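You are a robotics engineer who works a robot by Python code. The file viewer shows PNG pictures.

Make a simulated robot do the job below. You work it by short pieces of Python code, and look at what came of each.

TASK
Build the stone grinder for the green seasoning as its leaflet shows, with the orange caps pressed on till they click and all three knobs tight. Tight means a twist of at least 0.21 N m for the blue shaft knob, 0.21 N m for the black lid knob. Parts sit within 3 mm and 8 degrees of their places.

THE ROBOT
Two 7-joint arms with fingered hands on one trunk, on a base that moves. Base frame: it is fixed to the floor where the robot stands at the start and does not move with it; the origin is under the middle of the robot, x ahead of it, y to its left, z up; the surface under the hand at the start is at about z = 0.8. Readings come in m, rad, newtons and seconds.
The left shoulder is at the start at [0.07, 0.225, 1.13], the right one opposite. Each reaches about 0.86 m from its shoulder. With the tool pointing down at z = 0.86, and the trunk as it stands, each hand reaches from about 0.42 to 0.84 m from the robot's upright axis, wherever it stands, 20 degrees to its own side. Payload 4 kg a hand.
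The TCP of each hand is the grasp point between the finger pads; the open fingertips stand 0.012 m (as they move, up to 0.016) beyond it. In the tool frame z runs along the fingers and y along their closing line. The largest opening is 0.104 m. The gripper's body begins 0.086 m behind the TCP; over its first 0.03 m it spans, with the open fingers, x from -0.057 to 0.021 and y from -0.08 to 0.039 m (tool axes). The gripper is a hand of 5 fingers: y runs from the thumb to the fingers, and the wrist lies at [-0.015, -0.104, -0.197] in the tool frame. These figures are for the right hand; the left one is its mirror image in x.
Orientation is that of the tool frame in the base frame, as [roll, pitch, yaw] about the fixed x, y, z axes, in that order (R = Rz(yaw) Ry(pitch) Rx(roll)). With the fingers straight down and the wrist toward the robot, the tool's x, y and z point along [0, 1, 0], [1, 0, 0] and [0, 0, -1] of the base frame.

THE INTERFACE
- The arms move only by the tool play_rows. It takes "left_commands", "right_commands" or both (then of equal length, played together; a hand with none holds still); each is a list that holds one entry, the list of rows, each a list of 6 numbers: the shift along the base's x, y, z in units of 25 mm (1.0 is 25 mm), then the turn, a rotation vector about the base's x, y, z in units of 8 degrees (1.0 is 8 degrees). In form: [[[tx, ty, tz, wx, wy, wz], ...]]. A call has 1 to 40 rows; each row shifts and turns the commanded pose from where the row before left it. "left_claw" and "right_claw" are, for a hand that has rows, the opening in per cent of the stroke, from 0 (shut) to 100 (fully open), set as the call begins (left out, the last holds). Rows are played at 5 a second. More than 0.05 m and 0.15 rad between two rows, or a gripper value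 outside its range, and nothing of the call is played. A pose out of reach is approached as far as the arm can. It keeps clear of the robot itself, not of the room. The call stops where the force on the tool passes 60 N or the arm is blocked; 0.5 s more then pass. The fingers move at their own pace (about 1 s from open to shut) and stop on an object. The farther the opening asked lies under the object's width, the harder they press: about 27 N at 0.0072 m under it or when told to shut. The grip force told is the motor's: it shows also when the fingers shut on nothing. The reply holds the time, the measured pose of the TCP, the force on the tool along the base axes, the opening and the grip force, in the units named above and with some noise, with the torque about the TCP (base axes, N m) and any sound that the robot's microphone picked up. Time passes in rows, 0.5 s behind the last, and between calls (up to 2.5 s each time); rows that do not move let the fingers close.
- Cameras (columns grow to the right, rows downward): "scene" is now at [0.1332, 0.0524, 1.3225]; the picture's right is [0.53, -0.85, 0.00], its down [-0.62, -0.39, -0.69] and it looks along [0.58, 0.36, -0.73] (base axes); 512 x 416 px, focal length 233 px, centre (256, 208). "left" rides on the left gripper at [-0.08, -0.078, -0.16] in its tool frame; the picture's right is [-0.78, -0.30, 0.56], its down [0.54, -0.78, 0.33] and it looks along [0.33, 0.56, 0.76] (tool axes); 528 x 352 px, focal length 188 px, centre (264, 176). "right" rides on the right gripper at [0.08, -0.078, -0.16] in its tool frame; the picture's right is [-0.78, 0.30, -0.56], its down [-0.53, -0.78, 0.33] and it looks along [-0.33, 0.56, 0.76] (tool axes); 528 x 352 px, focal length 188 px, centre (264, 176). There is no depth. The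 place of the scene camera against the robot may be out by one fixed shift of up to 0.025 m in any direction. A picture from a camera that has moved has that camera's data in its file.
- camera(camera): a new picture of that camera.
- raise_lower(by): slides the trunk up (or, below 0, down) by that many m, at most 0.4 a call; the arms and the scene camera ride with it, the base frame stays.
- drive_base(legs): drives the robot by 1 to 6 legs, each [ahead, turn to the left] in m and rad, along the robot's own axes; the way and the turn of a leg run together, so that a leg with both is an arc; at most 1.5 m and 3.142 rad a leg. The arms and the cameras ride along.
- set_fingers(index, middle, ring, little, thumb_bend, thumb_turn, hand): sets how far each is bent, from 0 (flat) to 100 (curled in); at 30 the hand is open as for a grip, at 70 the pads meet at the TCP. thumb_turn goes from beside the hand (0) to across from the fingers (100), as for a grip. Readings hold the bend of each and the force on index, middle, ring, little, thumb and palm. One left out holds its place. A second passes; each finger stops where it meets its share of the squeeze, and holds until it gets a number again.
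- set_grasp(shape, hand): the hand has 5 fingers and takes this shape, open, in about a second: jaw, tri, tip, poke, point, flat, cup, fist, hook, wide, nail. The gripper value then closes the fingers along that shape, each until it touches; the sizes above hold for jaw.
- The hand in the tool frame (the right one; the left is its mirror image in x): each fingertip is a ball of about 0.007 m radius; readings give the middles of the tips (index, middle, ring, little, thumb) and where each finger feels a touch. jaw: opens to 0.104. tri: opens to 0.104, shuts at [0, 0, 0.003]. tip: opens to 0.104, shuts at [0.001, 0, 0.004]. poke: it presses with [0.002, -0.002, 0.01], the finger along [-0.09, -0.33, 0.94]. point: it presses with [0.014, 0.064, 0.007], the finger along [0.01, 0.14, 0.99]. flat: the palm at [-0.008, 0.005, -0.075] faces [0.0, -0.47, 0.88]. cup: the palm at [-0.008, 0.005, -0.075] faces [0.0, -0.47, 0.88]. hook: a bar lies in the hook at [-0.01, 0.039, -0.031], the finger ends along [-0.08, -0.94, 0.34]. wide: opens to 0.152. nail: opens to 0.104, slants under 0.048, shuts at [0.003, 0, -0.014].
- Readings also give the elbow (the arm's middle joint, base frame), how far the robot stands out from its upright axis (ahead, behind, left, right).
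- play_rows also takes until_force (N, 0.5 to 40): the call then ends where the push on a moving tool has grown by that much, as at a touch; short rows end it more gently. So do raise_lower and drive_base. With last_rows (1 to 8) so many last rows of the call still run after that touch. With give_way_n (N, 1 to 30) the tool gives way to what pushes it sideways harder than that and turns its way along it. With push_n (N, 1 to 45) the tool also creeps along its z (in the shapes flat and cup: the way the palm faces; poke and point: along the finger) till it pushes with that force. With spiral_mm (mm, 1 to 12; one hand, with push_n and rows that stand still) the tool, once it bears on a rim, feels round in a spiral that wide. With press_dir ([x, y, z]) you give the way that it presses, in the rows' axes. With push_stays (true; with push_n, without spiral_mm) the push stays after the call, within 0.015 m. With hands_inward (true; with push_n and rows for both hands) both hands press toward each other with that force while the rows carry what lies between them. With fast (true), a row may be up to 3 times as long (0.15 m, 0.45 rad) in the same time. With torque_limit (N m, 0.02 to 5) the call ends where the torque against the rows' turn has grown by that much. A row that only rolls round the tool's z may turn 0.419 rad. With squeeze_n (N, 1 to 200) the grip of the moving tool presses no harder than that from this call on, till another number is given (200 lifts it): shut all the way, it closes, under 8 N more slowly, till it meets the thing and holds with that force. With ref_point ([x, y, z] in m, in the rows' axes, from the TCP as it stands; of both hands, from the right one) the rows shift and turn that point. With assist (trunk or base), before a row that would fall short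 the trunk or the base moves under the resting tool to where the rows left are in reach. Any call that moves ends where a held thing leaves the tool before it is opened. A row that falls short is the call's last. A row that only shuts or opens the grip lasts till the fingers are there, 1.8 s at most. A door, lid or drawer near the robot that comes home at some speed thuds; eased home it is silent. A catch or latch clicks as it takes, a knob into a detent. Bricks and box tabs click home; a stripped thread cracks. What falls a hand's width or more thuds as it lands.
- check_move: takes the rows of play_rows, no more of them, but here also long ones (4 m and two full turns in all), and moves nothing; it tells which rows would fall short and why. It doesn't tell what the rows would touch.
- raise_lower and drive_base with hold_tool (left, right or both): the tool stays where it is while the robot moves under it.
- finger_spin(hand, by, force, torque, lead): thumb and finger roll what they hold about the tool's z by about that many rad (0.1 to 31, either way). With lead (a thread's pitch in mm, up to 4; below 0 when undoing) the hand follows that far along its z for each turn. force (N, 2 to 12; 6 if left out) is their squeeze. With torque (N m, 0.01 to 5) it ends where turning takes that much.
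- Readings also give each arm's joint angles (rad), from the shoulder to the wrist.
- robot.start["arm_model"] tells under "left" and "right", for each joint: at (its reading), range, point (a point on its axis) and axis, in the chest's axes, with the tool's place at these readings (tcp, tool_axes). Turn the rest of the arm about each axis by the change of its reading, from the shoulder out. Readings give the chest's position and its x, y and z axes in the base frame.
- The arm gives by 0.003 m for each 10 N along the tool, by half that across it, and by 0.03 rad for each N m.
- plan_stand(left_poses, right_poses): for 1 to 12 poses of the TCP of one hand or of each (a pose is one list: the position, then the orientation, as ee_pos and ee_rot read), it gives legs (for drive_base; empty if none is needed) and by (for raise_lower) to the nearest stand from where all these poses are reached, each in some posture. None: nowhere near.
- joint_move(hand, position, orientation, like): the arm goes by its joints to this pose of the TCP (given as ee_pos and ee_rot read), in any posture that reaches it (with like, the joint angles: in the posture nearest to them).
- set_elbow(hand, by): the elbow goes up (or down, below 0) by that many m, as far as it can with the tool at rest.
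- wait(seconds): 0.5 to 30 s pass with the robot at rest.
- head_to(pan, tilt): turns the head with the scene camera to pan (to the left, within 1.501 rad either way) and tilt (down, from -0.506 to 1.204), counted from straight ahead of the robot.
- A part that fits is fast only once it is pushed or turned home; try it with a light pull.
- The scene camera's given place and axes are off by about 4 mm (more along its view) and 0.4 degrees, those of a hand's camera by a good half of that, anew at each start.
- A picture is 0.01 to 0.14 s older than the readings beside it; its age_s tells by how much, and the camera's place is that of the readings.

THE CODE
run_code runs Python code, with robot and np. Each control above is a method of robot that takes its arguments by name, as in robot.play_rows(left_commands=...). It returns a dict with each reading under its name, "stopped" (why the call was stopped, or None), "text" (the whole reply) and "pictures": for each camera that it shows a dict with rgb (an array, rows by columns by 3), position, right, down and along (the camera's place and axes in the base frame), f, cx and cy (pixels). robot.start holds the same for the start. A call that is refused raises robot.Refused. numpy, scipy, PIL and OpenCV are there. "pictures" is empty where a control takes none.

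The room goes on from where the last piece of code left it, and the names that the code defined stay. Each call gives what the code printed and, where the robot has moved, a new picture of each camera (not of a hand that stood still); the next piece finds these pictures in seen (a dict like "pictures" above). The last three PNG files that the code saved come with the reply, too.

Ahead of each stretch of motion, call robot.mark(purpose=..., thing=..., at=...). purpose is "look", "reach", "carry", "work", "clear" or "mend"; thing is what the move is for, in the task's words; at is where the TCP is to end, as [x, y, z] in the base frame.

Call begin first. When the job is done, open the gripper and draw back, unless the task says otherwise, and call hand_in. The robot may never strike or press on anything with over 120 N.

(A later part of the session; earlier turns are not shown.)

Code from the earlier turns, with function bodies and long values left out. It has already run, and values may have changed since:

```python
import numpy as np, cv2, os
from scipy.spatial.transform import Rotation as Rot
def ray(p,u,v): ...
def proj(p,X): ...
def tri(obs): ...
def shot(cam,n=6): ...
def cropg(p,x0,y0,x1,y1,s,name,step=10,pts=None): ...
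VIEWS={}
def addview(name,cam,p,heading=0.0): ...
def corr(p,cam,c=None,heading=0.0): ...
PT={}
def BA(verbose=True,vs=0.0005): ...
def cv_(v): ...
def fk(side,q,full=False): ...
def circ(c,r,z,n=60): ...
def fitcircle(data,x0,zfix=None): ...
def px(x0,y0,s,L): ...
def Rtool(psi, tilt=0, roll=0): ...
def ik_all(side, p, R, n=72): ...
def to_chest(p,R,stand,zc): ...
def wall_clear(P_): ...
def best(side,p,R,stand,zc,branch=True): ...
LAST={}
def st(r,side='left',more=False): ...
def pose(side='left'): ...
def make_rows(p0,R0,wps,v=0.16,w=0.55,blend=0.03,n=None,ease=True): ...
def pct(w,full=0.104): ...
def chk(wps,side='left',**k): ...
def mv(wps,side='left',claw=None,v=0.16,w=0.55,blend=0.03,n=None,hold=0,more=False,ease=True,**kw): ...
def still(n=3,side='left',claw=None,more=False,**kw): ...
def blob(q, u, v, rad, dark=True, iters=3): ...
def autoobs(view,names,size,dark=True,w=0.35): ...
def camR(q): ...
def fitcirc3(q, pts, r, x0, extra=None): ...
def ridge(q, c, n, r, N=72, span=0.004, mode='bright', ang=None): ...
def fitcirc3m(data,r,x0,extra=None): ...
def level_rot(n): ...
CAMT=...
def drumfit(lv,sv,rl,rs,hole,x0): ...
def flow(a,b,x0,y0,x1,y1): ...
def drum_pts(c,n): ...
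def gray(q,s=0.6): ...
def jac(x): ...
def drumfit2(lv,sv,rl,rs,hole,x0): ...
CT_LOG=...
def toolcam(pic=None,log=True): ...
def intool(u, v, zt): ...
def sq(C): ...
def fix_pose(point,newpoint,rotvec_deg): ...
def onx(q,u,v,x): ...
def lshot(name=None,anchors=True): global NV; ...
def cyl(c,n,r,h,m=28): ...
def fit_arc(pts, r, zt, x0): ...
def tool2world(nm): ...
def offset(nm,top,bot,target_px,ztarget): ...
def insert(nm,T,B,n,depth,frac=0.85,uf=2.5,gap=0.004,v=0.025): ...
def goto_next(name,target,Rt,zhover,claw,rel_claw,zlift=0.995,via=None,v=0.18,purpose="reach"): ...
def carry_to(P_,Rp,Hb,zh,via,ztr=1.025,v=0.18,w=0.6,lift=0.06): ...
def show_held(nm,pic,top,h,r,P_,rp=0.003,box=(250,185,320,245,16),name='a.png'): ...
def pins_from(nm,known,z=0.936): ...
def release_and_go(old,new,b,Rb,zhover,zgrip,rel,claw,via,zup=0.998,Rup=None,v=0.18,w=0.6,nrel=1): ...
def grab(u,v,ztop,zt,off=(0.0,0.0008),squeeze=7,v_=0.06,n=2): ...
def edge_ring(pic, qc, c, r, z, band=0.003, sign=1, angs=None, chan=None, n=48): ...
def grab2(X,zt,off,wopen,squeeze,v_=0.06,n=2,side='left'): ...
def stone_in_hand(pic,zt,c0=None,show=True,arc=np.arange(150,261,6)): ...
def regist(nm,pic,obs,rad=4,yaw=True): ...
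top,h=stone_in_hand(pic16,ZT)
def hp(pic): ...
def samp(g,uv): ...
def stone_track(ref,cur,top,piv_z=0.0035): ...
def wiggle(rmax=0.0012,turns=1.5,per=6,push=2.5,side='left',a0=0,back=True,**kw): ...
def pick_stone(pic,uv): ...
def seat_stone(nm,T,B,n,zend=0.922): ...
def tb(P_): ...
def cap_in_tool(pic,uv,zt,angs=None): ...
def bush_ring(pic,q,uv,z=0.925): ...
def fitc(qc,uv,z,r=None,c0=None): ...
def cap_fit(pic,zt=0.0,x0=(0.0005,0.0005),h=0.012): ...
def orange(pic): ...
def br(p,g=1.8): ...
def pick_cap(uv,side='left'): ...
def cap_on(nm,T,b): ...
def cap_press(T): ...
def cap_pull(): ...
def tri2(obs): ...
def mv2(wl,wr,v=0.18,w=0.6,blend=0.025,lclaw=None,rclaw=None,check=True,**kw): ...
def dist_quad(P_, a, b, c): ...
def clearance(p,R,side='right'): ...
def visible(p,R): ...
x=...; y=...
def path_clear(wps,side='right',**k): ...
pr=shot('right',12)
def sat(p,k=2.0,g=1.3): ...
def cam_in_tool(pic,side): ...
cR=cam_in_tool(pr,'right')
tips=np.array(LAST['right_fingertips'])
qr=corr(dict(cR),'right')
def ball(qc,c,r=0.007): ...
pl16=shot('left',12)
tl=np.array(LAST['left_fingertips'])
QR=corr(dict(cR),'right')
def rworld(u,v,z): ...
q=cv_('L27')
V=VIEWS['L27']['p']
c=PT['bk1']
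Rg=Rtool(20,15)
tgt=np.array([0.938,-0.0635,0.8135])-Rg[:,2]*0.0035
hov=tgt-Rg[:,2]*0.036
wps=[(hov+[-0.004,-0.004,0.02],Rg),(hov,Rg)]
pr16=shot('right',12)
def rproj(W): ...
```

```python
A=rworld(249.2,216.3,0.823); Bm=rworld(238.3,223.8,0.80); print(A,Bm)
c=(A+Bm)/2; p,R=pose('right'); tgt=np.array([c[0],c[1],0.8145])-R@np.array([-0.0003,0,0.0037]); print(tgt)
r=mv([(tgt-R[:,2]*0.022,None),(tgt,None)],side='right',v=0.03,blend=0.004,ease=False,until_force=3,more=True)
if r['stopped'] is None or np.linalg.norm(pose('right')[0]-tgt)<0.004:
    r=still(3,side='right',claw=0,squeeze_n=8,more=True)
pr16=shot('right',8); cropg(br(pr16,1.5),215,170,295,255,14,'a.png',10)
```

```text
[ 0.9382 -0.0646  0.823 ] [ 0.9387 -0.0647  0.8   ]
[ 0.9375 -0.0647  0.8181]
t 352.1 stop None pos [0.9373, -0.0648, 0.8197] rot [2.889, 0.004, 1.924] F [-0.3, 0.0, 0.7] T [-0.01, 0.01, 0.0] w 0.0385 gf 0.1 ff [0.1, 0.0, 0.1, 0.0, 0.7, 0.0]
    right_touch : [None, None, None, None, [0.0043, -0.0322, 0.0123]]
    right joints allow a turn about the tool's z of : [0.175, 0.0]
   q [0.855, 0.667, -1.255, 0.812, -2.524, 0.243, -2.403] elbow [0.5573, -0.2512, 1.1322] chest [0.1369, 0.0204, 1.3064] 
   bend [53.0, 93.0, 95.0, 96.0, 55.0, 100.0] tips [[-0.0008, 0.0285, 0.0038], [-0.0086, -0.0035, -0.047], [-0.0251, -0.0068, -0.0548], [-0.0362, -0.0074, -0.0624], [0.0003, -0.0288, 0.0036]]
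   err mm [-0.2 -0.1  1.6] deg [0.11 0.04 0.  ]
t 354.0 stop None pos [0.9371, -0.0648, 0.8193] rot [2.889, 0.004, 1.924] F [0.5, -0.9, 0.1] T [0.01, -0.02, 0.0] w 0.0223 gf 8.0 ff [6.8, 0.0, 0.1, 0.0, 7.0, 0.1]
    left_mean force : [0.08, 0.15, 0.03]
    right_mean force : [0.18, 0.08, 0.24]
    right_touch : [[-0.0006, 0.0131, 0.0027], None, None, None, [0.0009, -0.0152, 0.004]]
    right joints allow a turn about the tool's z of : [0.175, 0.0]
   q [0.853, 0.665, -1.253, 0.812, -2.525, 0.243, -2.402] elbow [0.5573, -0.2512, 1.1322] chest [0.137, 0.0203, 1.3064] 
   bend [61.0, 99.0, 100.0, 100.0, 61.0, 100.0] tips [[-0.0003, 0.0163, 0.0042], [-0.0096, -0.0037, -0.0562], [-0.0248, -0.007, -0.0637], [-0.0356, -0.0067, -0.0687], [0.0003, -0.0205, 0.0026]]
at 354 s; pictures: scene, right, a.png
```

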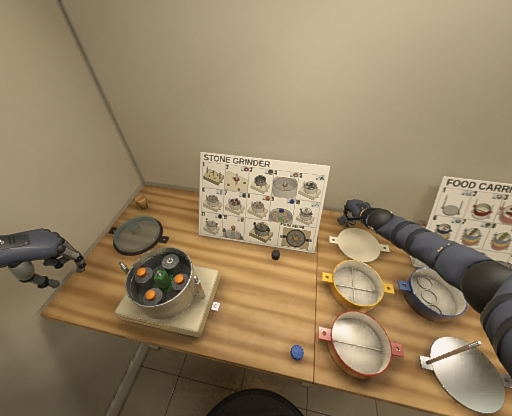

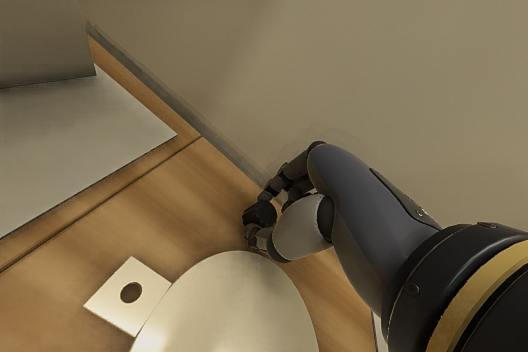

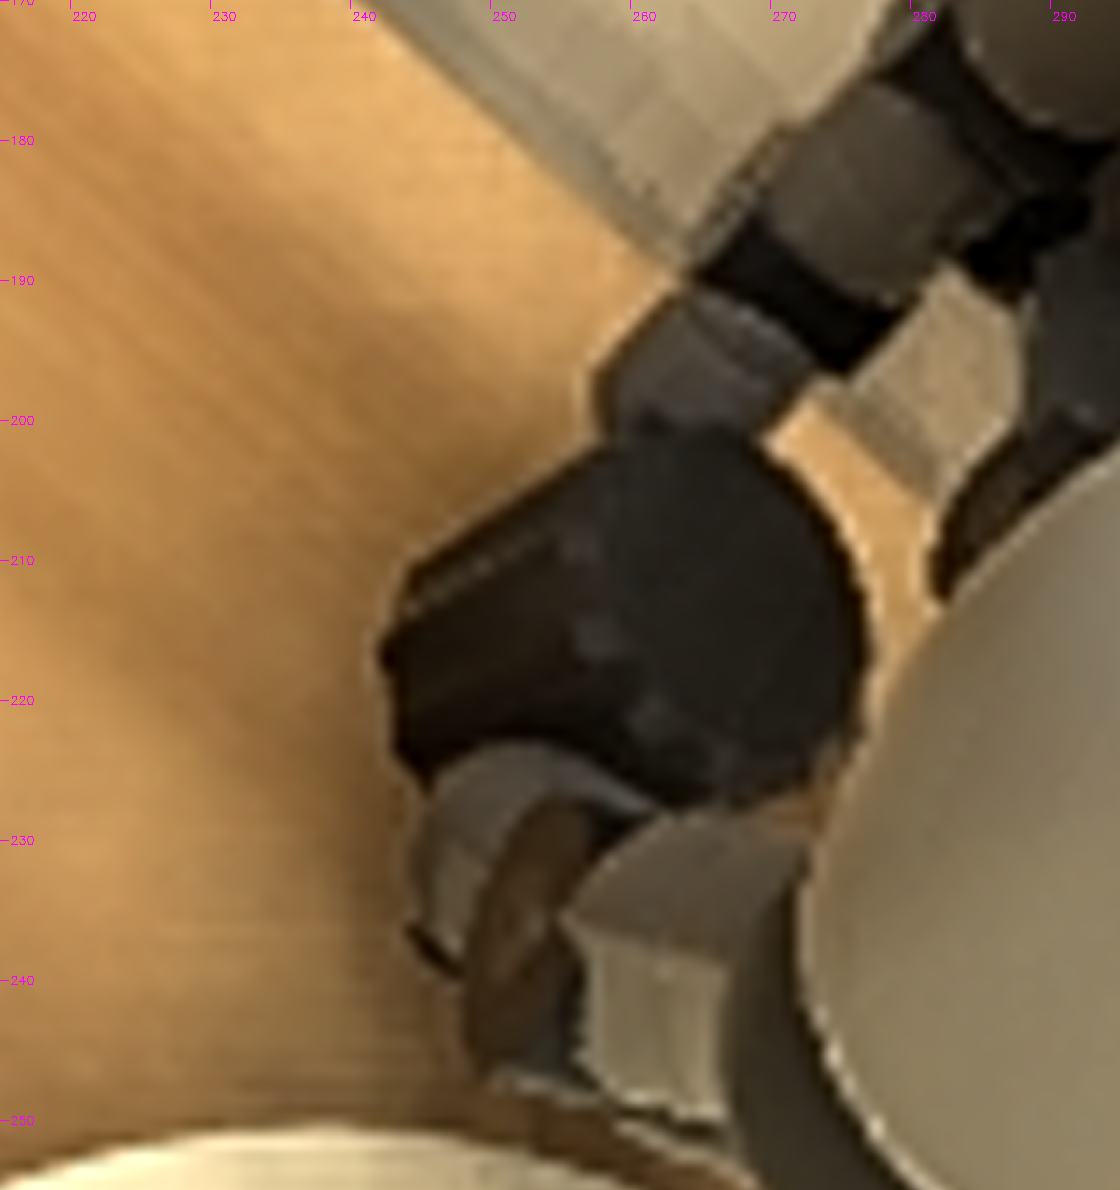

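```python
p,R=pose('right')
robot.mark(purpose='carry',thing='black lid knob',at=[0.59,0.11,0.819])
Rd=Rot.from_euler('z',8,degrees=True).as_matrix()@R
wps=[(p+[-0.012,-0.002,0.07],None),([0.80,-0.07,0.935],None),([0.62,0.07,0.925],Rd),([0.59,0.11,0.87],Rd),([0.59,0.11,0.83],Rd)]
rows=chk(wps,side='right',v=0.15,blend=0.02); print(path_clear(wps,v=0.15,blend=0.02))
r=mv(wps,side='right',v=0.15,blend=0.02,more=True)
assert r['right_gripper_force']>4 and r['right_grip_width']>0.015
p,R=pose('right')
r=mv([([p[0],p[1],0.816],None)],side='right',v=0.02,ease=False,until_force=1.8,more=True)
pr16=shot('right',8); cropg(br(pr16,1.3),215,170,295,255,14,'a.png',10)
```

```text
21 rows; right hand would fall short: row 10, 11, 12, 13, 14, 15, 16, 17, 18, 19, 20 (row 10: joint 5 at its end (1 is at the shoulder); short by 0.016 m and 0.0 rad; another posture of the arm reaches the last pose; with assist the robot looks for a place from which the rows are in reach)
[0.001 0.049 0.139 0.01 ]
t 356.8 stop None pos [0.7673, -0.0459, 0.9307] rot [2.885, 0.0, 1.948] F [0.0, 0.7, -0.3] T [0.02, -0.04, -0.02] w 0.0231 gf 8.5 ff [7.1, 0.1, 0.1, 0.0, 7.1, 0.0]
    right_touch : [[0.0003, 0.0134, 0.0028], None, None, None, [-0.0002, -0.0144, 0.0039]]
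    right hand out of reach, approached as far as the arm can : row 10 (row 10: joint 5 at its end (1 is at the shoulder); short by 0.015 m and 0.0 rad)
    right joints allow a turn about the tool's z of : [0.0, -0.524]
   q [0.093, 0.644, -0.223, 1.902, -2.861, 0.967, -2.655] elbow [0.4049, -0.3181, 1.0405] chest [0.1375, 0.02, 1.307] 
   bend [62.0, 100.0, 100.0, 100.0, 61.0, 100.0] tips [[0.0009, 0.0164, 0.0047], [-0.0089, -0.0018, -0.059], [-0.0245, -0.0046, -0.065], [-0.0376, -0.0058, -0.0702], [0.0003, -0.0205, 0.0026]]
   err mm [ 177.3 -155.9  100.7] deg [ 0.3  -0.11 -6.62]
t 362.2 stop None pos [0.7634, -0.0495, 0.839] rot [2.905, -0.017, 1.955] F [-0.1, -0.1, 0.1] T [-0.03, 0.0, 0.01] w 0.023 gf 8.2 ff [6.9, 0.1, 0.0, 0.0, 7.6, 0.1]
    right_touch : [[0.0002, 0.013, 0.0029], None, None, None, [-0.0006, -0.0139, 0.0042]]
    right hand out of reach, approached as far as the arm can : row 26 (row 26: joint 5, 7 at its end (1 is at the shoulder); short by 0.003 m and 0.0 rad)
    right joints allow a turn about the tool's z of : [0.0, -0.349]
   q [0.0, 0.36, -0.038, 1.676, -2.868, 0.775, -3.009] elbow [0.356, -0.26, 0.9988] chest [0.1371, 0.0204, 1.3065] 
   bend [61.0, 100.0, 100.0, 100.0, 61.0, 100.0] tips [[-0.0001, 0.0176, 0.0042], [-0.0089, -0.0018, -0.059], [-0.0245, -0.0046, -0.065], [-0.0376, -0.0058, -0.0702], [0.0008, -0.0194, 0.0032]]
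   err mm [-3.9 -3.6 23. ] deg [0.48 1.43 0.41]
at 362 s; pictures: scene, right, a.png
```

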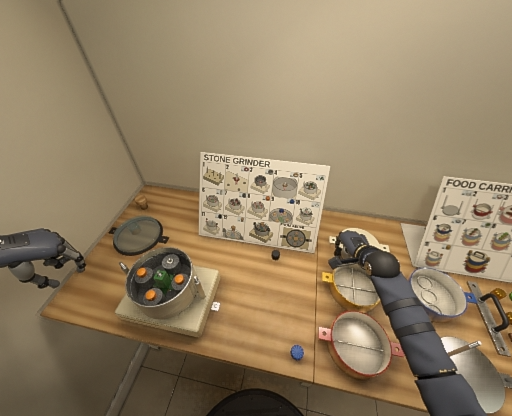

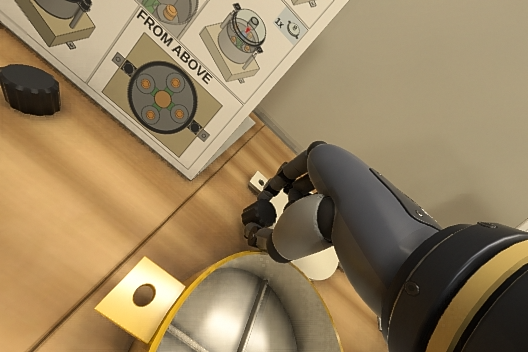

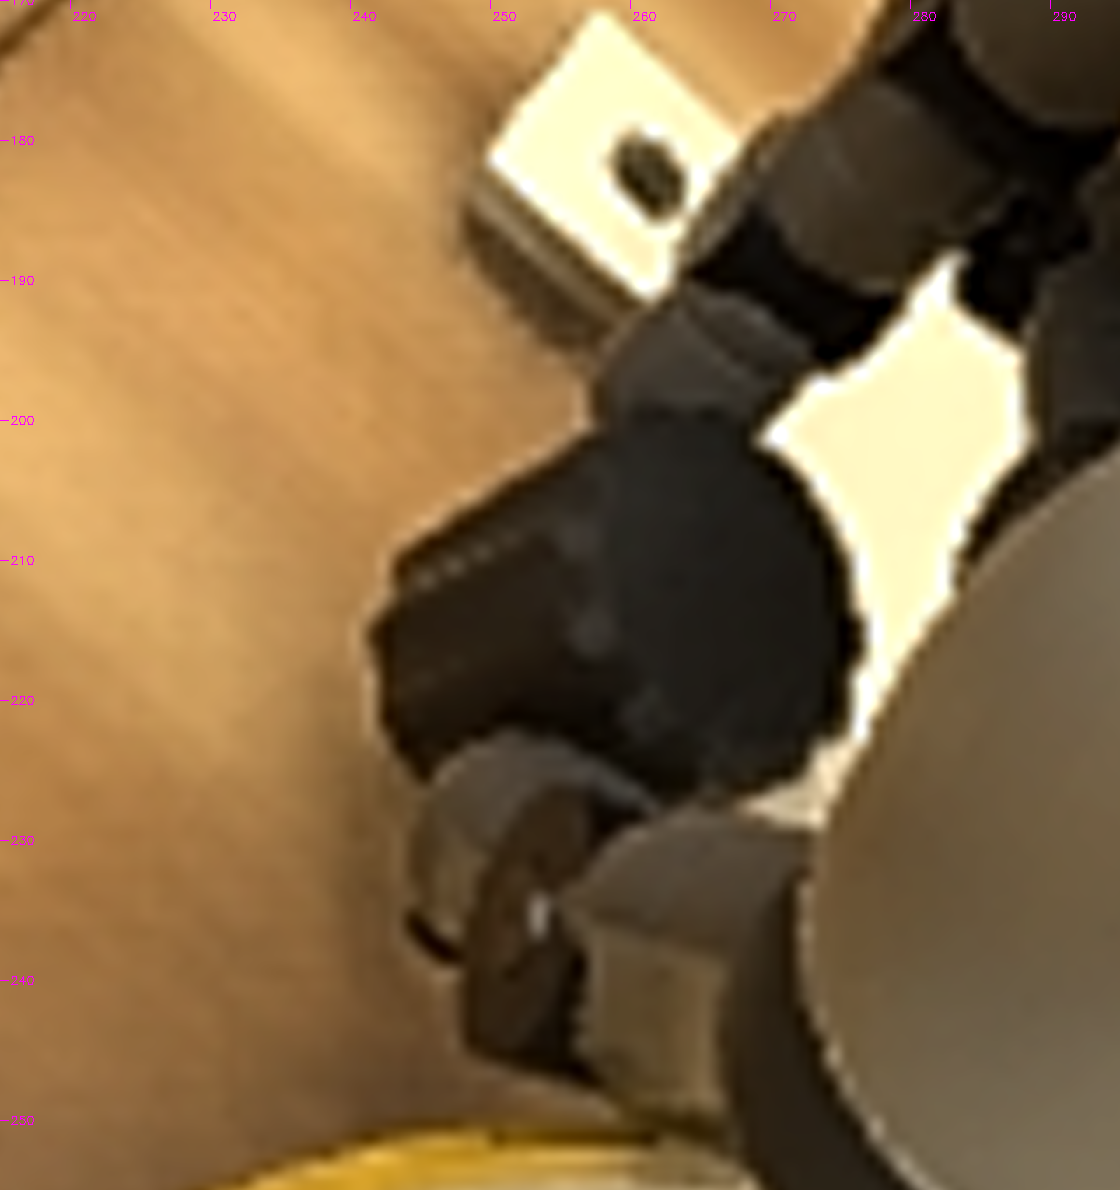

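```python
print([ (j['range']) for j in robot.start['arm_model']['right']['joints']] if 'joints' in robot.start['arm_model']['right'] else robot.start['arm_model']['right'])
def iks(side,p,R,stand=(0.137,0.02,22.9),zc=1.307,n=24):
    pc,Rc,Rz=to_chest(p,R,stand,zc); out=[]
    for q,E,m in ik_all(side,pc,Rc,n): out.append((q,Rz@E+[stand[0],stand[1],zc],m))
    return out
p,R=pose('right')
for P_,R_ in ((p,R),(p+[0,0,0.1],R),(np.array([0.59,0.11,0.82]),Rd)):
    print(P_)
    for q,E,m in iks('right',P_,R_): print('  ',q.round(2),E.round(3),round(m,2))
```

```text
{'at': [1.83644, 0.26669, -1.25908, 1.58511, -1.94133, 1.76889, -1.91829], 'range': [[-1.15192, 2.96706], [-0.40143, 2.56563], [-2.56563, 2.56563], [0.03491, 2.51327], [-2.86234, 2.86234], [-2.00713, 2.00713], [-3.00197, 3.00197]], 'point': [[0.0698, -0.1552, 0.0], [0.0698, -0.2252, 0.0], [0.162, -0.2513, 0.0251], [0.3802, -0.2939, 0.0909], [0.4135, -0.2074, 0.1316], [0.4448, -0.0131, 0.2071], [0.4779, -0.0131, 0.1632]], 'axis': [[0.0, -1.0, -0.0002], [0.2627, 0.0002, -0.9649], [0.9308, -0.2636, 0.2534], [-0.328, -0.296, 0.8971], [0.1481, 0.9218, 0.3583], [-0.7508, 0.3406, -0.5659], [0.6019, 0.0002, -0.7985]], 'slides': [False, False, False, False, False, False, False], 'tcp': [0.5492, 0.0019, 0.0099], 'tool_axes': [[-0.0001, 1.0, 0.0002], [1.0, 0.0001, 0.0001], [0.0001, 0.0002, -1.0]]}
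[ 0.7634 -0.0495  0.839 ]
   [ 1.42  0.86 -2.42  1.67 -0.23 -0.72  2.29] [ 0.586 -0.296  1.258] 0.15
   [ 1.18  0.97 -2.04  1.67 -0.16 -0.68  1.98] [ 0.558 -0.332  1.222] 0.52
   [ 0.84  1.02 -1.58  1.67 -0.08 -0.66  1.66] [ 0.524 -0.355  1.18 ] 0.84
   [ 0.5   0.98 -1.11  1.67  0.01 -0.65  1.33] [ 0.487 -0.363  1.136] 0.84
   [ 0.25  0.86 -0.73  1.67  0.1  -0.66  1.  ] [ 0.448 -0.355  1.093] 0.84
   [ 0.11  0.7  -0.44  1.67  0.18 -0.69  0.69] [ 0.411 -0.334  1.053] 0.84
   [ 0.03  0.53 -0.22  1.67  0.24 -0.73  0.39] [ 0.378 -0.298  1.02 ] 0.84
   [ 0.01  0.34 -0.02  1.67  0.28 -0.78  0.11] [ 0.352 -0.252  0.996] 0.74
   [ 0.02  0.15  0.15  1.67  0.29 -0.84 -0.16] [ 0.333 -0.199  0.982] 0.55
   [ 0.02  0.15  0.15  1.67 -2.85  0.84  2.98] [ 0.333 -0.199  0.982] 0.01
   [ 0.06 -0.03  0.33  1.67  0.28 -0.9  -0.41] [ 0.324 -0.141  0.979] 0.37
   [ 0.06 -0.03  0.33  1.67 -2.86  0.9   2.73] [ 0.324 -0.141  0.979] 0.0
   [ 0.14 -0.2   0.53  1.67  0.26 -0.95 -0.65] [ 0.325 -0.083  0.987] 0.2
   [ 0.26 -0.35  0.74  1.67  0.22 -1.   -0.89] [ 0.336 -0.03   1.007] 0.05
   [ 1.41 -0.36  2.4   1.67 -0.13 -1.06 -2.25] [0.532 0.054 1.241] 0.04
[ 0.7634 -0.0495  0.939 ]
   [ 1.52  1.1  -2.19  1.92  0.11 -0.73  1.78] [ 0.552 -0.36   1.287] 0.38
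   [ 1.05  1.17 -1.6   1.92  0.21 -0.76  1.46] [ 0.522 -0.382  1.233] 0.6
   [ 0.57  1.11 -1.01  1.92  0.28 -0.82  1.16] [ 0.49  -0.388  1.177] 0.6
   [ 0.28  0.96 -0.59  1.92  0.32 -0.88  0.87] [ 0.457 -0.377  1.122] 0.6
   [ 0.28  0.96 -0.59  1.92 -2.82  0.88 -2.27] [ 0.457 -0.377  1.122] 0.04
   [ 0.14  0.78 -0.32  1.92  0.34 -0.95  0.61] [ 0.425 -0.349  1.072] 0.6
   [ 0.14  0.78 -0.32  1.92 -2.8   0.95 -2.53] [ 0.425 -0.349  1.072] 0.06
   [ 0.08  0.57 -0.13  1.92  0.33 -1.03  0.36] [ 0.396 -0.307  1.031] 0.6
   [ 0.08  0.57 -0.13  1.92 -2.81  1.03 -2.78] [ 0.396 -0.307  1.031] 0.06
   [ 0.07  0.37  0.04  1.92  0.31 -1.1   0.12] [ 0.373 -0.254  1.001] 0.6
   [ 0.09  0.16  0.19  1.92  0.27 -1.16 -0.11] [ 0.356 -0.193  0.985] 0.56
   [ 0.15 -0.04  0.35  1.92  0.21 -1.21 -0.34] [ 0.348 -0.128  0.983] 0.36
   [ 0.23 -0.23  0.52  1.92  0.15 -1.25 -0.57] [ 0.348 -0.064  0.996] 0.17
   [ 0.36 -0.4   0.72  1.92  0.08 -1.28 -0.8 ] [ 0.357 -0.005  1.023] 0.0
[0.59 0.11 0.82]
   [ 1.29  0.37 -2.43  1.87 -0.05 -1.29  2.31] [ 0.603 -0.143  1.205] 0.13
   [ 1.12  0.51 -2.2   1.87 -0.14 -1.27  2.08] [ 0.587 -0.193  1.168] 0.37
   [ 0.91  0.6  -1.92  1.87 -0.21 -1.23  1.86] [ 0.557 -0.233  1.128] 0.64
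   [ 0.66  0.64 -1.61  1.87 -0.28 -1.18  1.64] [ 0.516 -0.262  1.089] 0.64
   [ 0.66  0.64 -1.61  1.87  2.86  1.18 -1.51] [ 0.516 -0.262  1.089] 0.0
   [ 0.41  0.62 -1.3   1.87 -0.34 -1.12  1.41] [ 0.465 -0.277  1.052] 0.64
   [ 0.41  0.62 -1.3   1.87  2.81  1.12 -1.73] [ 0.465 -0.277  1.052] 0.06
   [ 0.19  0.54 -1.01  1.87 -0.37 -1.04  1.18] [ 0.409 -0.277  1.022] 0.64
   [ 0.19  0.54 -1.01  1.87  2.77  1.04 -1.96] [ 0.409 -0.277  1.022] 0.09
   [ 0.01  0.41 -0.77  1.87 -0.39 -0.96  0.94] [ 0.351 -0.263  0.999] 0.64
   [ 0.01  0.41 -0.77  1.87  2.75  0.96 -2.2 ] [ 0.351 -0.263  0.999] 0.11
   [-0.12  0.25 -0.56  1.87 -0.38 -0.88  0.69] [ 0.295 -0.234  0.985] 0.64
   [-0.12  0.25 -0.56  1.87  2.76  0.88 -2.46] [ 0.295 -0.234  0.985] 0.1
   [-0.22  0.06 -0.38  1.87 -0.35 -0.8   0.41] [ 0.245 -0.194  0.981] 0.47
   [-0.22  0.06 -0.38  1.87  2.79  0.8  -2.73] [ 0.245 -0.194  0.981] 0.07
   [-0.28 -0.13 -0.22  1.87 -0.28 -0.73  0.11] [ 0.205 -0.144  0.988] 0.27
   [-0.31 -0.33 -0.06  1.87 -0.18 -0.68 -0.21] [ 0.177 -0.089  1.004] 0.07
at 362 s; pictures: none, as the robot has not moved
```

```python
Rz_=lambda a:Rot.from_euler('z',a,degrees=True).as_matrix()
Rg0=Rot.from_euler('xyz',[2.889,0.004,1.924]).as_matrix()   # grasp orientation, psi=20
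for dpsi in (-15,-30,-45,-60):
    print('dpsi',dpsi)
    for P_ in ([0.76,-0.045,0.92],[0.70,0.0,0.92],[0.62,0.08,0.90],[0.62,0.09,0.82]):
        s=[(q,E,m) for q,E,m in iks('right',np.array(P_),Rz_(dpsi)@Rg0,n=36) if q[4]<-1.0 and q[5]>0 and E[1]<-0.1]
        if s:
            b=max(s,key=lambda a:a[2]); print('  ',P_,len(s),b[0].round(2),b[1].round(3),round(b[2],2),np.round(clearance(np.array(P_),Rz_(dpsi)@Rg0),3))
        else: print('  ',P_,None)
```

```text
dpsi -15
   [0.76, -0.045, 0.92] None
   [0.7, 0.0, 0.92] None
   [0.62, 0.08, 0.9] 2 [ 1.55  0.3  -2.45  2.04 -2.74  1.51 -0.6 ] [ 0.616 -0.114  1.284] 0.11 [0.299 0.126 0.388 0.082]
   [0.62, 0.09, 0.82] 1 [ 1.33  0.25 -2.45  1.79 -2.85  1.46 -0.6 ] [ 0.601 -0.102  1.215] 0.01 [0.297 0.09  0.384 0.002]
dpsi -30
   [0.76, -0.045, 0.92] 3 [ 1.57  0.76 -2.34  1.88 -2.77  1.29 -0.87] [ 0.603 -0.264  1.293] 0.09 [0.177 0.073 0.215 0.102]
   [0.7, 0.0, 0.92] 3 [ 1.61  0.56 -2.42  1.99 -2.67  1.45 -0.67] [ 0.617 -0.199  1.303] 0.15 [0.229 0.081 0.284 0.102]
   [0.62, 0.08, 0.9] 3 [ 1.42  0.31 -2.25  1.95 -2.6   1.7  -0.6 ] [ 0.611 -0.117  1.246] 0.26 [0.296 0.127 0.389 0.082]
   [0.62, 0.09, 0.82] 2 [ 1.22  0.25 -2.25  1.7  -2.72  1.62 -0.61] [ 0.59  -0.106  1.182] 0.14 [0.295 0.091 0.384 0.002]
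dpsi -45
   [0.76, -0.045, 0.92] 4 [ 1.53  0.67 -2.26  1.8  -2.57  1.46 -0.77] [ 0.61  -0.234  1.283] 0.29 [0.177 0.079 0.22  0.102]
   [0.7, 0.0, 0.92] 5 [ 1.45  0.56 -2.18  1.89 -2.55  1.66 -0.68] [ 0.614 -0.199  1.262] 0.32 [0.229 0.085 0.289 0.102]
   [0.62, 0.08, 0.9] 2 [ 1.29  0.3  -2.06  1.83 -2.51  1.88 -0.57] [ 0.601 -0.116  1.208] 0.12 [0.296 0.13  0.394 0.082]
   [0.62, 0.09, 0.82] 2 [ 1.1   0.23 -2.06  1.58 -2.65  1.78 -0.6 ] [ 0.575 -0.104  1.151] 0.21 [0.294 0.094 0.388 0.002]
dpsi -60
   [0.76, -0.045, 0.92] 6 [ 1.5   0.58 -2.19  1.68 -2.38  1.59 -0.67] [ 0.615 -0.205  1.274] 0.37 [0.178 0.077 0.228 0.102]
   [0.7, 0.0, 0.92] 6 [ 1.55  0.4  -2.29  1.76 -2.22  1.66 -0.46] [ 0.619 -0.146  1.288] 0.28 [0.231 0.09  0.298 0.102]
   [0.62, 0.08, 0.9] None
   [0.62, 0.09, 0.82] 1 [ 0.88  0.22 -1.71  1.43 -2.78  1.96 -0.69] [ 0.54  -0.111  1.098] 0.05 [0.296 0.099 0.396 0.002]
at 362 s; pictures: none, as the robot has not moved
```

```python
def chk(wps,side='left',strict=True,**k):
    p0,R0=pose(side); rows=make_rows(p0,R0,wps,**k)
    r=robot.check_move(**{side+'_commands':[rows]}); t=r['text'].split('\n')[0]; print(len(rows),'rows;',t[:400])
    if strict: assert 'every row is in reach' in t
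    return rows
robot.mark(purpose='mend',thing='black lid knob',at=[0.62,0.06,0.819])
st(robot.wait(seconds=0.5),'right',True) if False else None
p,R=pose('right')
wps=[([0.772,-0.05,0.925],Rg0)]
chk(wps,side='right',v=0.12)
r=mv(wps,side='right',v=0.12,more=True)
p,R=pose('right'); x,y,h=r['robot x, y, heading']
for a,t in ((-0.16,0.31),(-0.17,0.33)):
    hm=h+t/2; b=np.array([x,y])+a*np.sinc(t/2/np.pi)*np.array([np.cos(hm),np.sin(hm)]); print(a,t,b,b+Rz_(np.degrees(t))[:2,:2]@(p[:2]-[x,y]))
```

```text
6 rows; right hand would fall short: row 3, 5 (row 3: joint 5, 7 at its end (1 is at the shoulder); short by 0.022 m and 0.017 rad; another posture of the arm reaches the last pose; with assist the robot looks for a place from which the rows are in reach)
Traceback (most recent call last):
  File "code165", line 10, in <module>
    chk(wps,side='right',v=0.12)
    ~~~^^^^^^^^^^^^^^^^^^^^^^^^^
  File "code165", line 4, in chk
    if strict: assert 'every row is in reach' in t
                      ^^^^^^^^^^^^^^^^^^^^^^^^^^^^
AssertionError
at 362 s; pictures: scene
```

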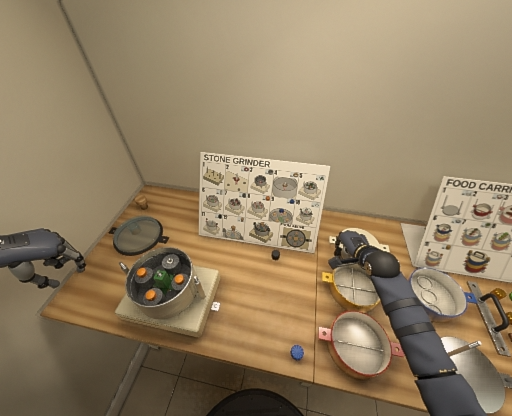

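```python
p,R=pose('right'); x,y,h=LAST['robot x, y, heading']
a,t=-0.16,0.31
hm=h+t/2; b=np.array([x,y])+a*np.sinc(t/2/np.pi)*np.array([np.cos(hm),np.sin(hm)]); print(b,b+Rz_(np.degrees(t))[:2,:2]@(p[:2]-[x,y]))
r=robot.raise_lower(by=0.06); st(r,'right')
assert pose('right')[0][2]>0.89
r=robot.drive_base(legs=[[a,t]]); st(r,'right',True); st(r,'left',True); print(r['robot x, y, heading'])
pr16=shot('right',8); cropg(pr16,0,0,528,352,2,'a.png',50)
```

```text
[ 0.0017 -0.0648] [0.6189 0.061 ]
t 363.5 stop None pos [0.7633, -0.0506, 0.8981] rot [2.902, -0.015, 1.964] F [0.5, -1.2, -0.8] T [-0.01, 0.02, 0.0] w 0.0223 gf 7.9 ff [6.9, 0.0, 0.0, 0.0, 7.0, 0.0]
    right_touch : [[-0.0004, 0.014, 0.0036], None, None, None, [-0.0001, -0.0145, 0.0046]]
t 365.5 stop None pos [0.6186, 0.0585, 0.8991] rot [2.904, -0.014, 2.272] F [0.1, -0.2, -0.5] T [0.01, -0.01, -0.02] w 0.0223 gf 8.1 ff [6.7, 0.1, 0.1, 0.0, 6.8, 0.0]
    right_touch : [[-0.0001, 0.0141, 0.0036], None, None, None, [0.0, -0.014, 0.0045]]
   q [0.0, 0.37, -0.045, 1.674, -2.854, 0.77, -3.014] elbow [0.2912, -0.265, 1.0581] chest [0.0018, -0.0638, 1.3668] 
   bend [61.0, 100.0, 100.0, 100.0, 61.0, 100.0] tips [[-0.0001, 0.0176, 0.0042], [-0.0089, -0.0018, -0.059], [-0.0245, -0.0046, -0.065], [-0.0376, -0.0058, -0.0702], [-0.0006, -0.0185, 0.0034]]
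t 365.5 stop None pos [0.0616, 0.4632, 1.116] rot [3.136, 0.01, 1.414] F [-0.2, 0.6, -0.1] T [-0.01, -0.01, 0.0] w 0.0327 gf 0.0 ff [0.1, 0.0, 0.1, 0.0, 0.0, 0.0]
    right_touch : [[-0.0001, 0.0141, 0.0036], None, None, None, [0.0, -0.014, 0.0045]]
   q [0.759, 1.726, -1.028, 2.103, 1.955, -0.735, -0.686] elbow [-0.3204, 0.3919, 1.3984] chest [0.0018, -0.0638, 1.3668] 
   bend [57.0, 93.0, 95.0, 96.0, 57.0, 100.0] tips [[-0.0004, 0.023, 0.004], [0.0095, -0.0042, -0.0462], [0.0248, -0.007, -0.0549], [0.0358, -0.0079, -0.0621], [-0.0007, -0.0237, 0.0034]]
[0.0011, -0.0645, 0.713]
at 366 s; pictures: scene, right, left, a.png
```

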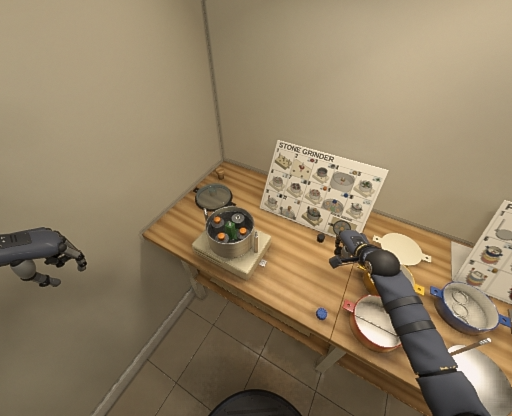

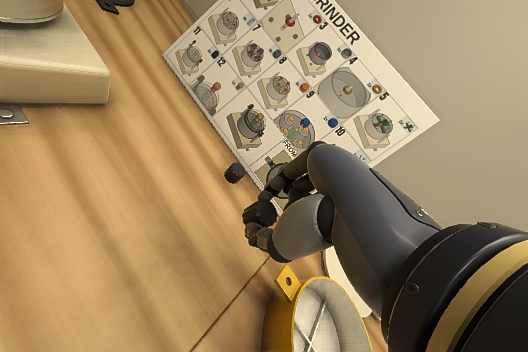

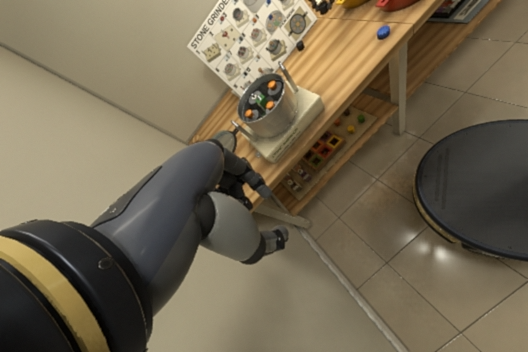

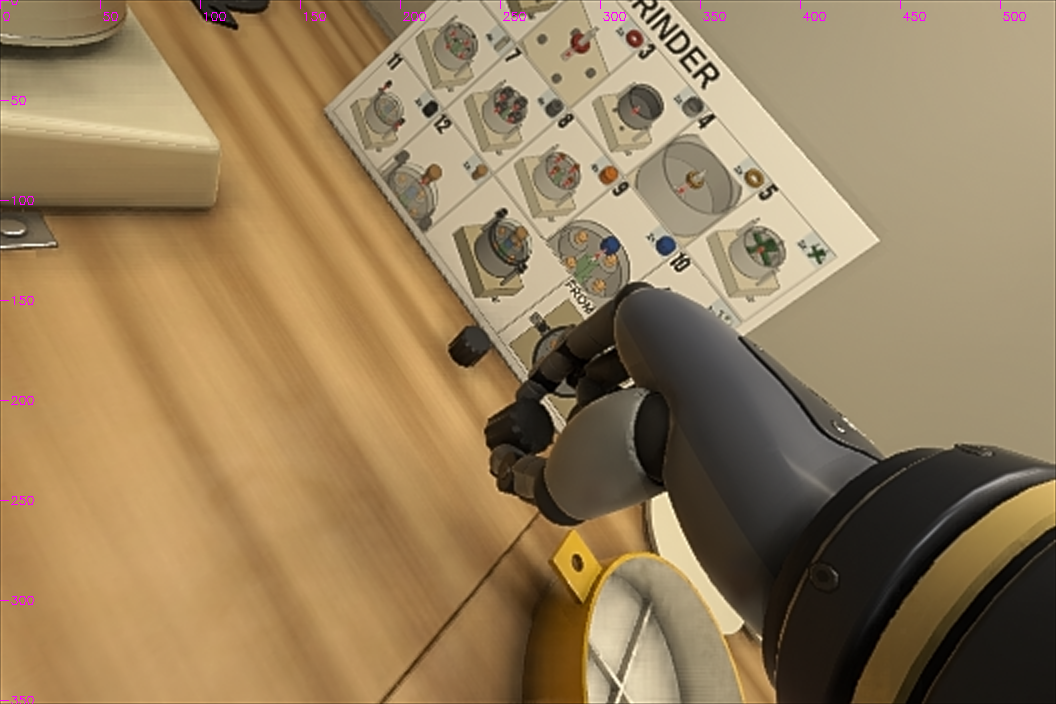

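```python
robot.mark(purpose='carry',thing='black lid knob',at=[0.6186,0.0585,0.819])
r=robot.raise_lower(by=-0.068); st(r,'right')
r=robot.raise_lower(by=-0.0145,until_force=1.8); st(r,'right')
pl16=shot('left',16); addview('Lsh','left',pl16); cropg(br(pl16,1.6),250,0,520,230,5,'a.png',20)
pr16=shot('right',8); cropg(br(pr16,1.3),215,170,295,255,14,'b.png',10)
```

```text
t 366.9 stop None pos [0.6201, 0.0594, 0.8309] rot [2.904, -0.014, 2.272] F [-0.1, 0.3, -0.7] T [0.01, -0.01, 0.0] w 0.0223 gf 8.2 ff [6.8, 0.1, 0.0, 0.0, 6.7, 0.0]
    right_touch : [[0.0002, 0.0147, 0.0036], None, None, None, [-0.0001, -0.0147, 0.0045]]
t 368.7 stop the force on the tool changed by as much as was asked; the commanded pose is now the measured one pos [0.6196, 0.0589, 0.8204] rot [2.904, -0.014, 2.272] F [0.2, -0.3, 1.4] T [-0.01, 0.02, -0.04] w 0.0224 gf 8.4 ff [7.3, 0.1, 0.0, 0.0, 7.5, 0.0]
    right_touch : [[0.0006, 0.0141, 0.0031], None, None, None, [0.0004, -0.0131, 0.0042]]
at 369 s; pictures: scene, right, left, a.png, b.png
```

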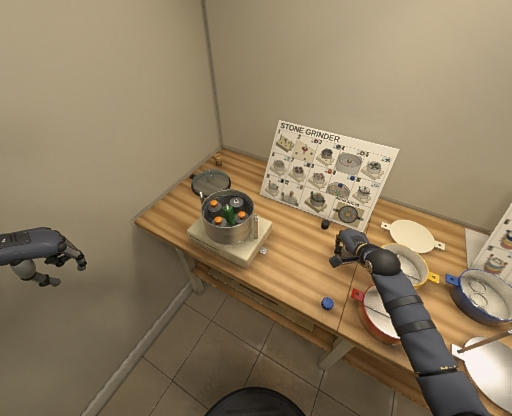

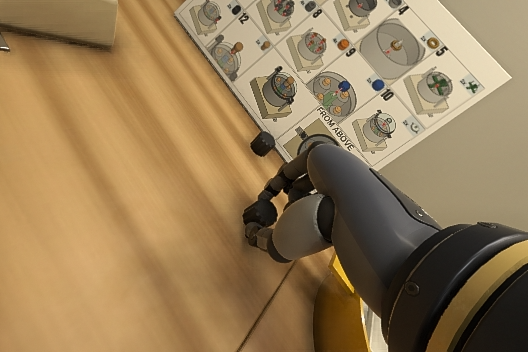

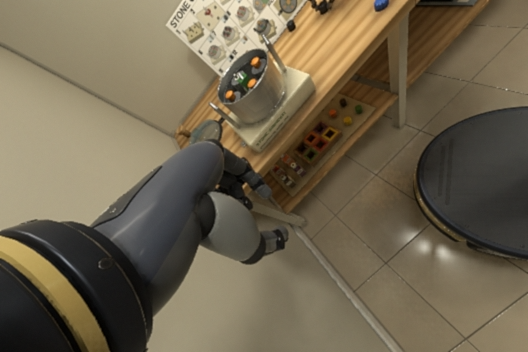

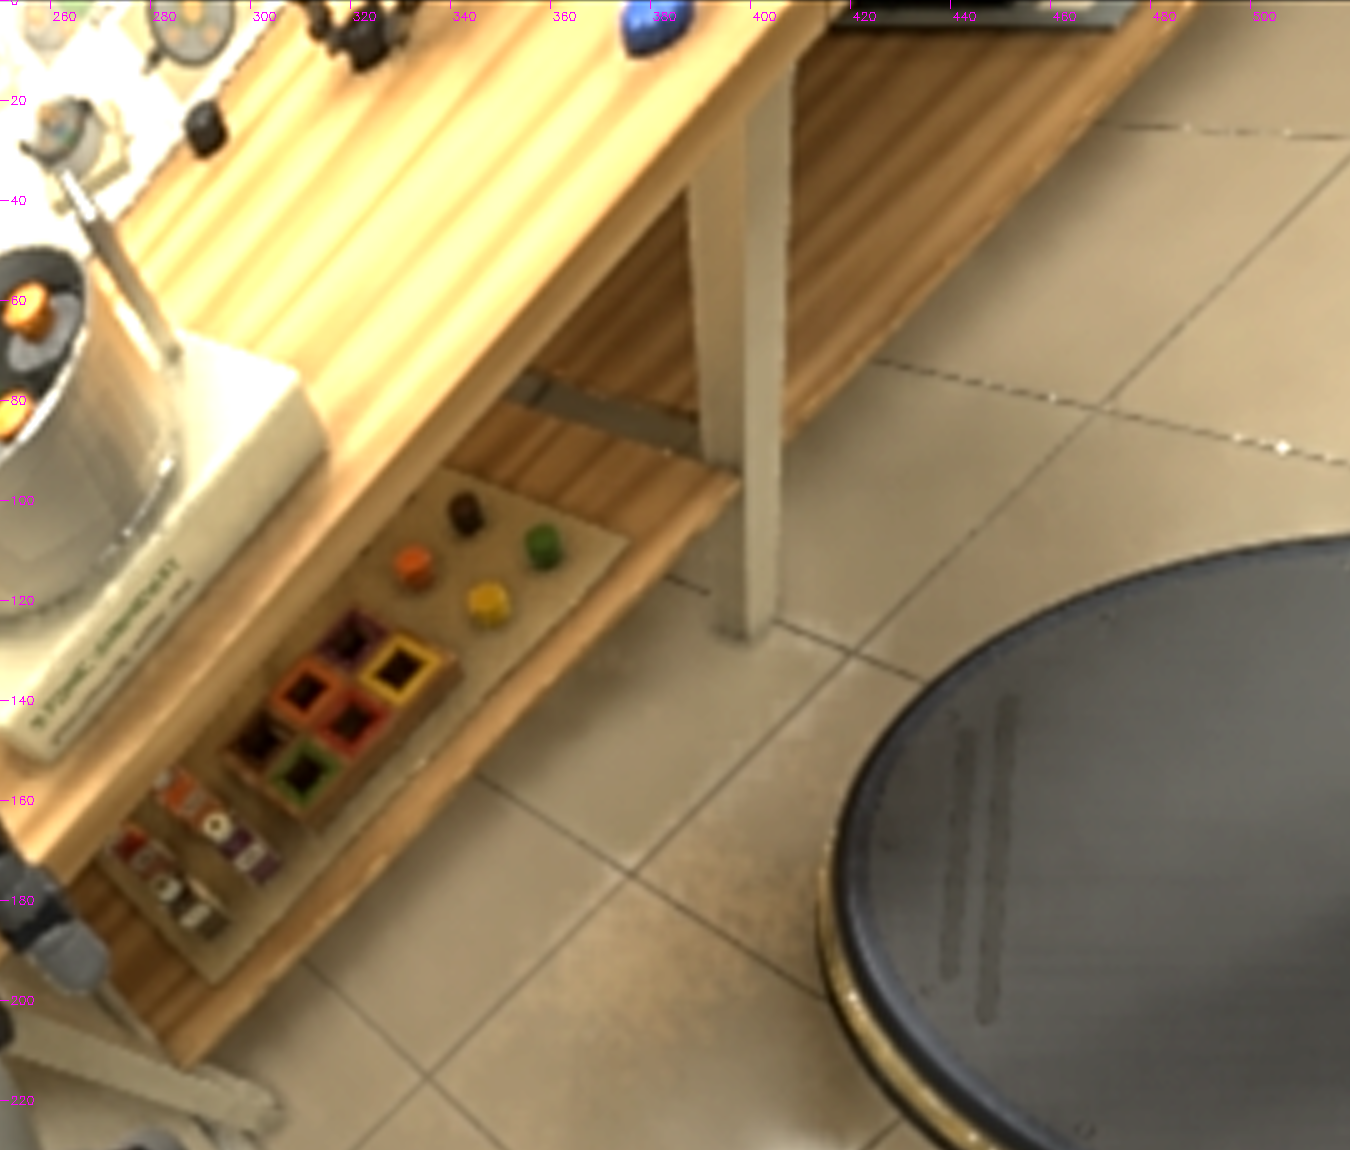

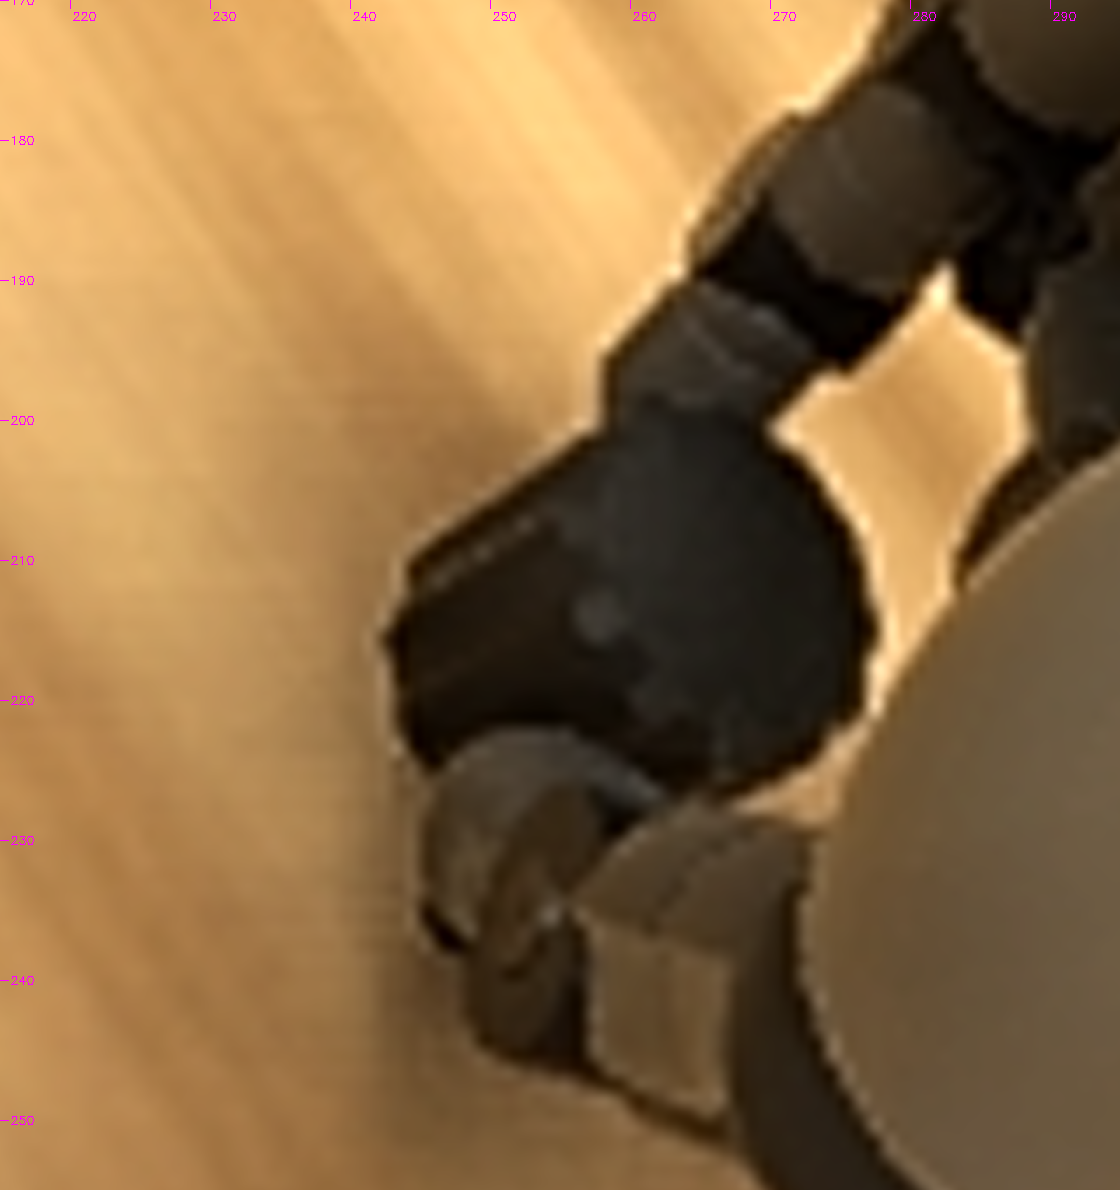

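```python
robot.mark(purpose='clear',thing='black lid knob',at=[0.6196,0.0589,0.96])
r=still(2,side='right',claw=pct(0.044),more=True)
r=robot.raise_lower(by=0.145); st(r,'right',True)
pr16=shot('right',8); addview('R6','right',pr16)
robot.mark(purpose='look',thing='fourth orange cap',at=[0.6196,0.0589,0.965])
r=robot.head_to(pan=-1.5,tilt=0.55); st(r,'right')
ps=shot('scene',16); addview('S1','scene',ps,heading=LAST['robot x, y, heading'][2]); cropg(ps,0,0,512,416,2.7,'a.png',50)
```

```text
t 370.4 stop None pos [0.6203, 0.0595, 0.8195] rot [2.904, -0.014, 2.272] F [0.2, 0.3, 1.7] T [-0.02, 0.05, -0.02] w 0.0429 gf 0.1 ff [0.0, 0.0, 0.0, 0.1, 2.2, 0.0]
    left_mean force : [-0.02, -0.12, 0.1]
    right_mean force : [0.25, 0.31, 1.01]
    right_touch : [None, None, None, None, [0.0043, -0.0328, 0.0123]]
    right joints allow a turn about the tool's z of : [0.0, -0.349]
   q [0.003, 0.372, -0.042, 1.681, -2.852, 0.778, -3.014] elbow [0.2985, -0.2637, 0.9748] chest [0.0024, -0.0642, 1.2843] 
   bend [52.0, 93.0, 96.0, 96.0, 53.0, 100.0] tips [[0.0002, 0.0288, 0.0043], [-0.0086, -0.0042, -0.0478], [-0.0247, -0.0058, -0.0574], [-0.037, -0.0077, -0.0628], [0.0, -0.0307, 0.0026]]
t 372.7 stop None pos [0.621, 0.0603, 0.9633] rot [2.901, -0.016, 2.275] F [0.1, 0.0, 0.7] T [0.0, 0.0, -0.01] w 0.0438 gf 0.1 ff [0.1, 0.0, 0.0, 0.1, 0.1, 0.0]
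   q [0.002, 0.37, -0.044, 1.676, -2.854, 0.771, -3.014] elbow [0.292, -0.2669, 1.1217] chest [0.0018, -0.0634, 1.4299] 
   bend [52.0, 93.0, 95.0, 96.0, 53.0, 100.0] tips [[0.0002, 0.0288, 0.0043], [-0.0086, -0.0042, -0.0478], [-0.0251, -0.0071, -0.0562], [-0.037, -0.0077, -0.0628], [0.0, -0.0307, 0.0026]]
t 374.7 stop None pos [0.6204, 0.0581, 0.9634] rot [2.903, -0.016, 2.273] F [0.7, 1.1, 0.3] T [-0.01, -0.02, 0.02] w 0.0438 gf 0.0 ff [0.0, 0.1, 0.0, 0.1, 0.0, 0.1]
at 375 s; pictures: scene, right, left, a.png
```

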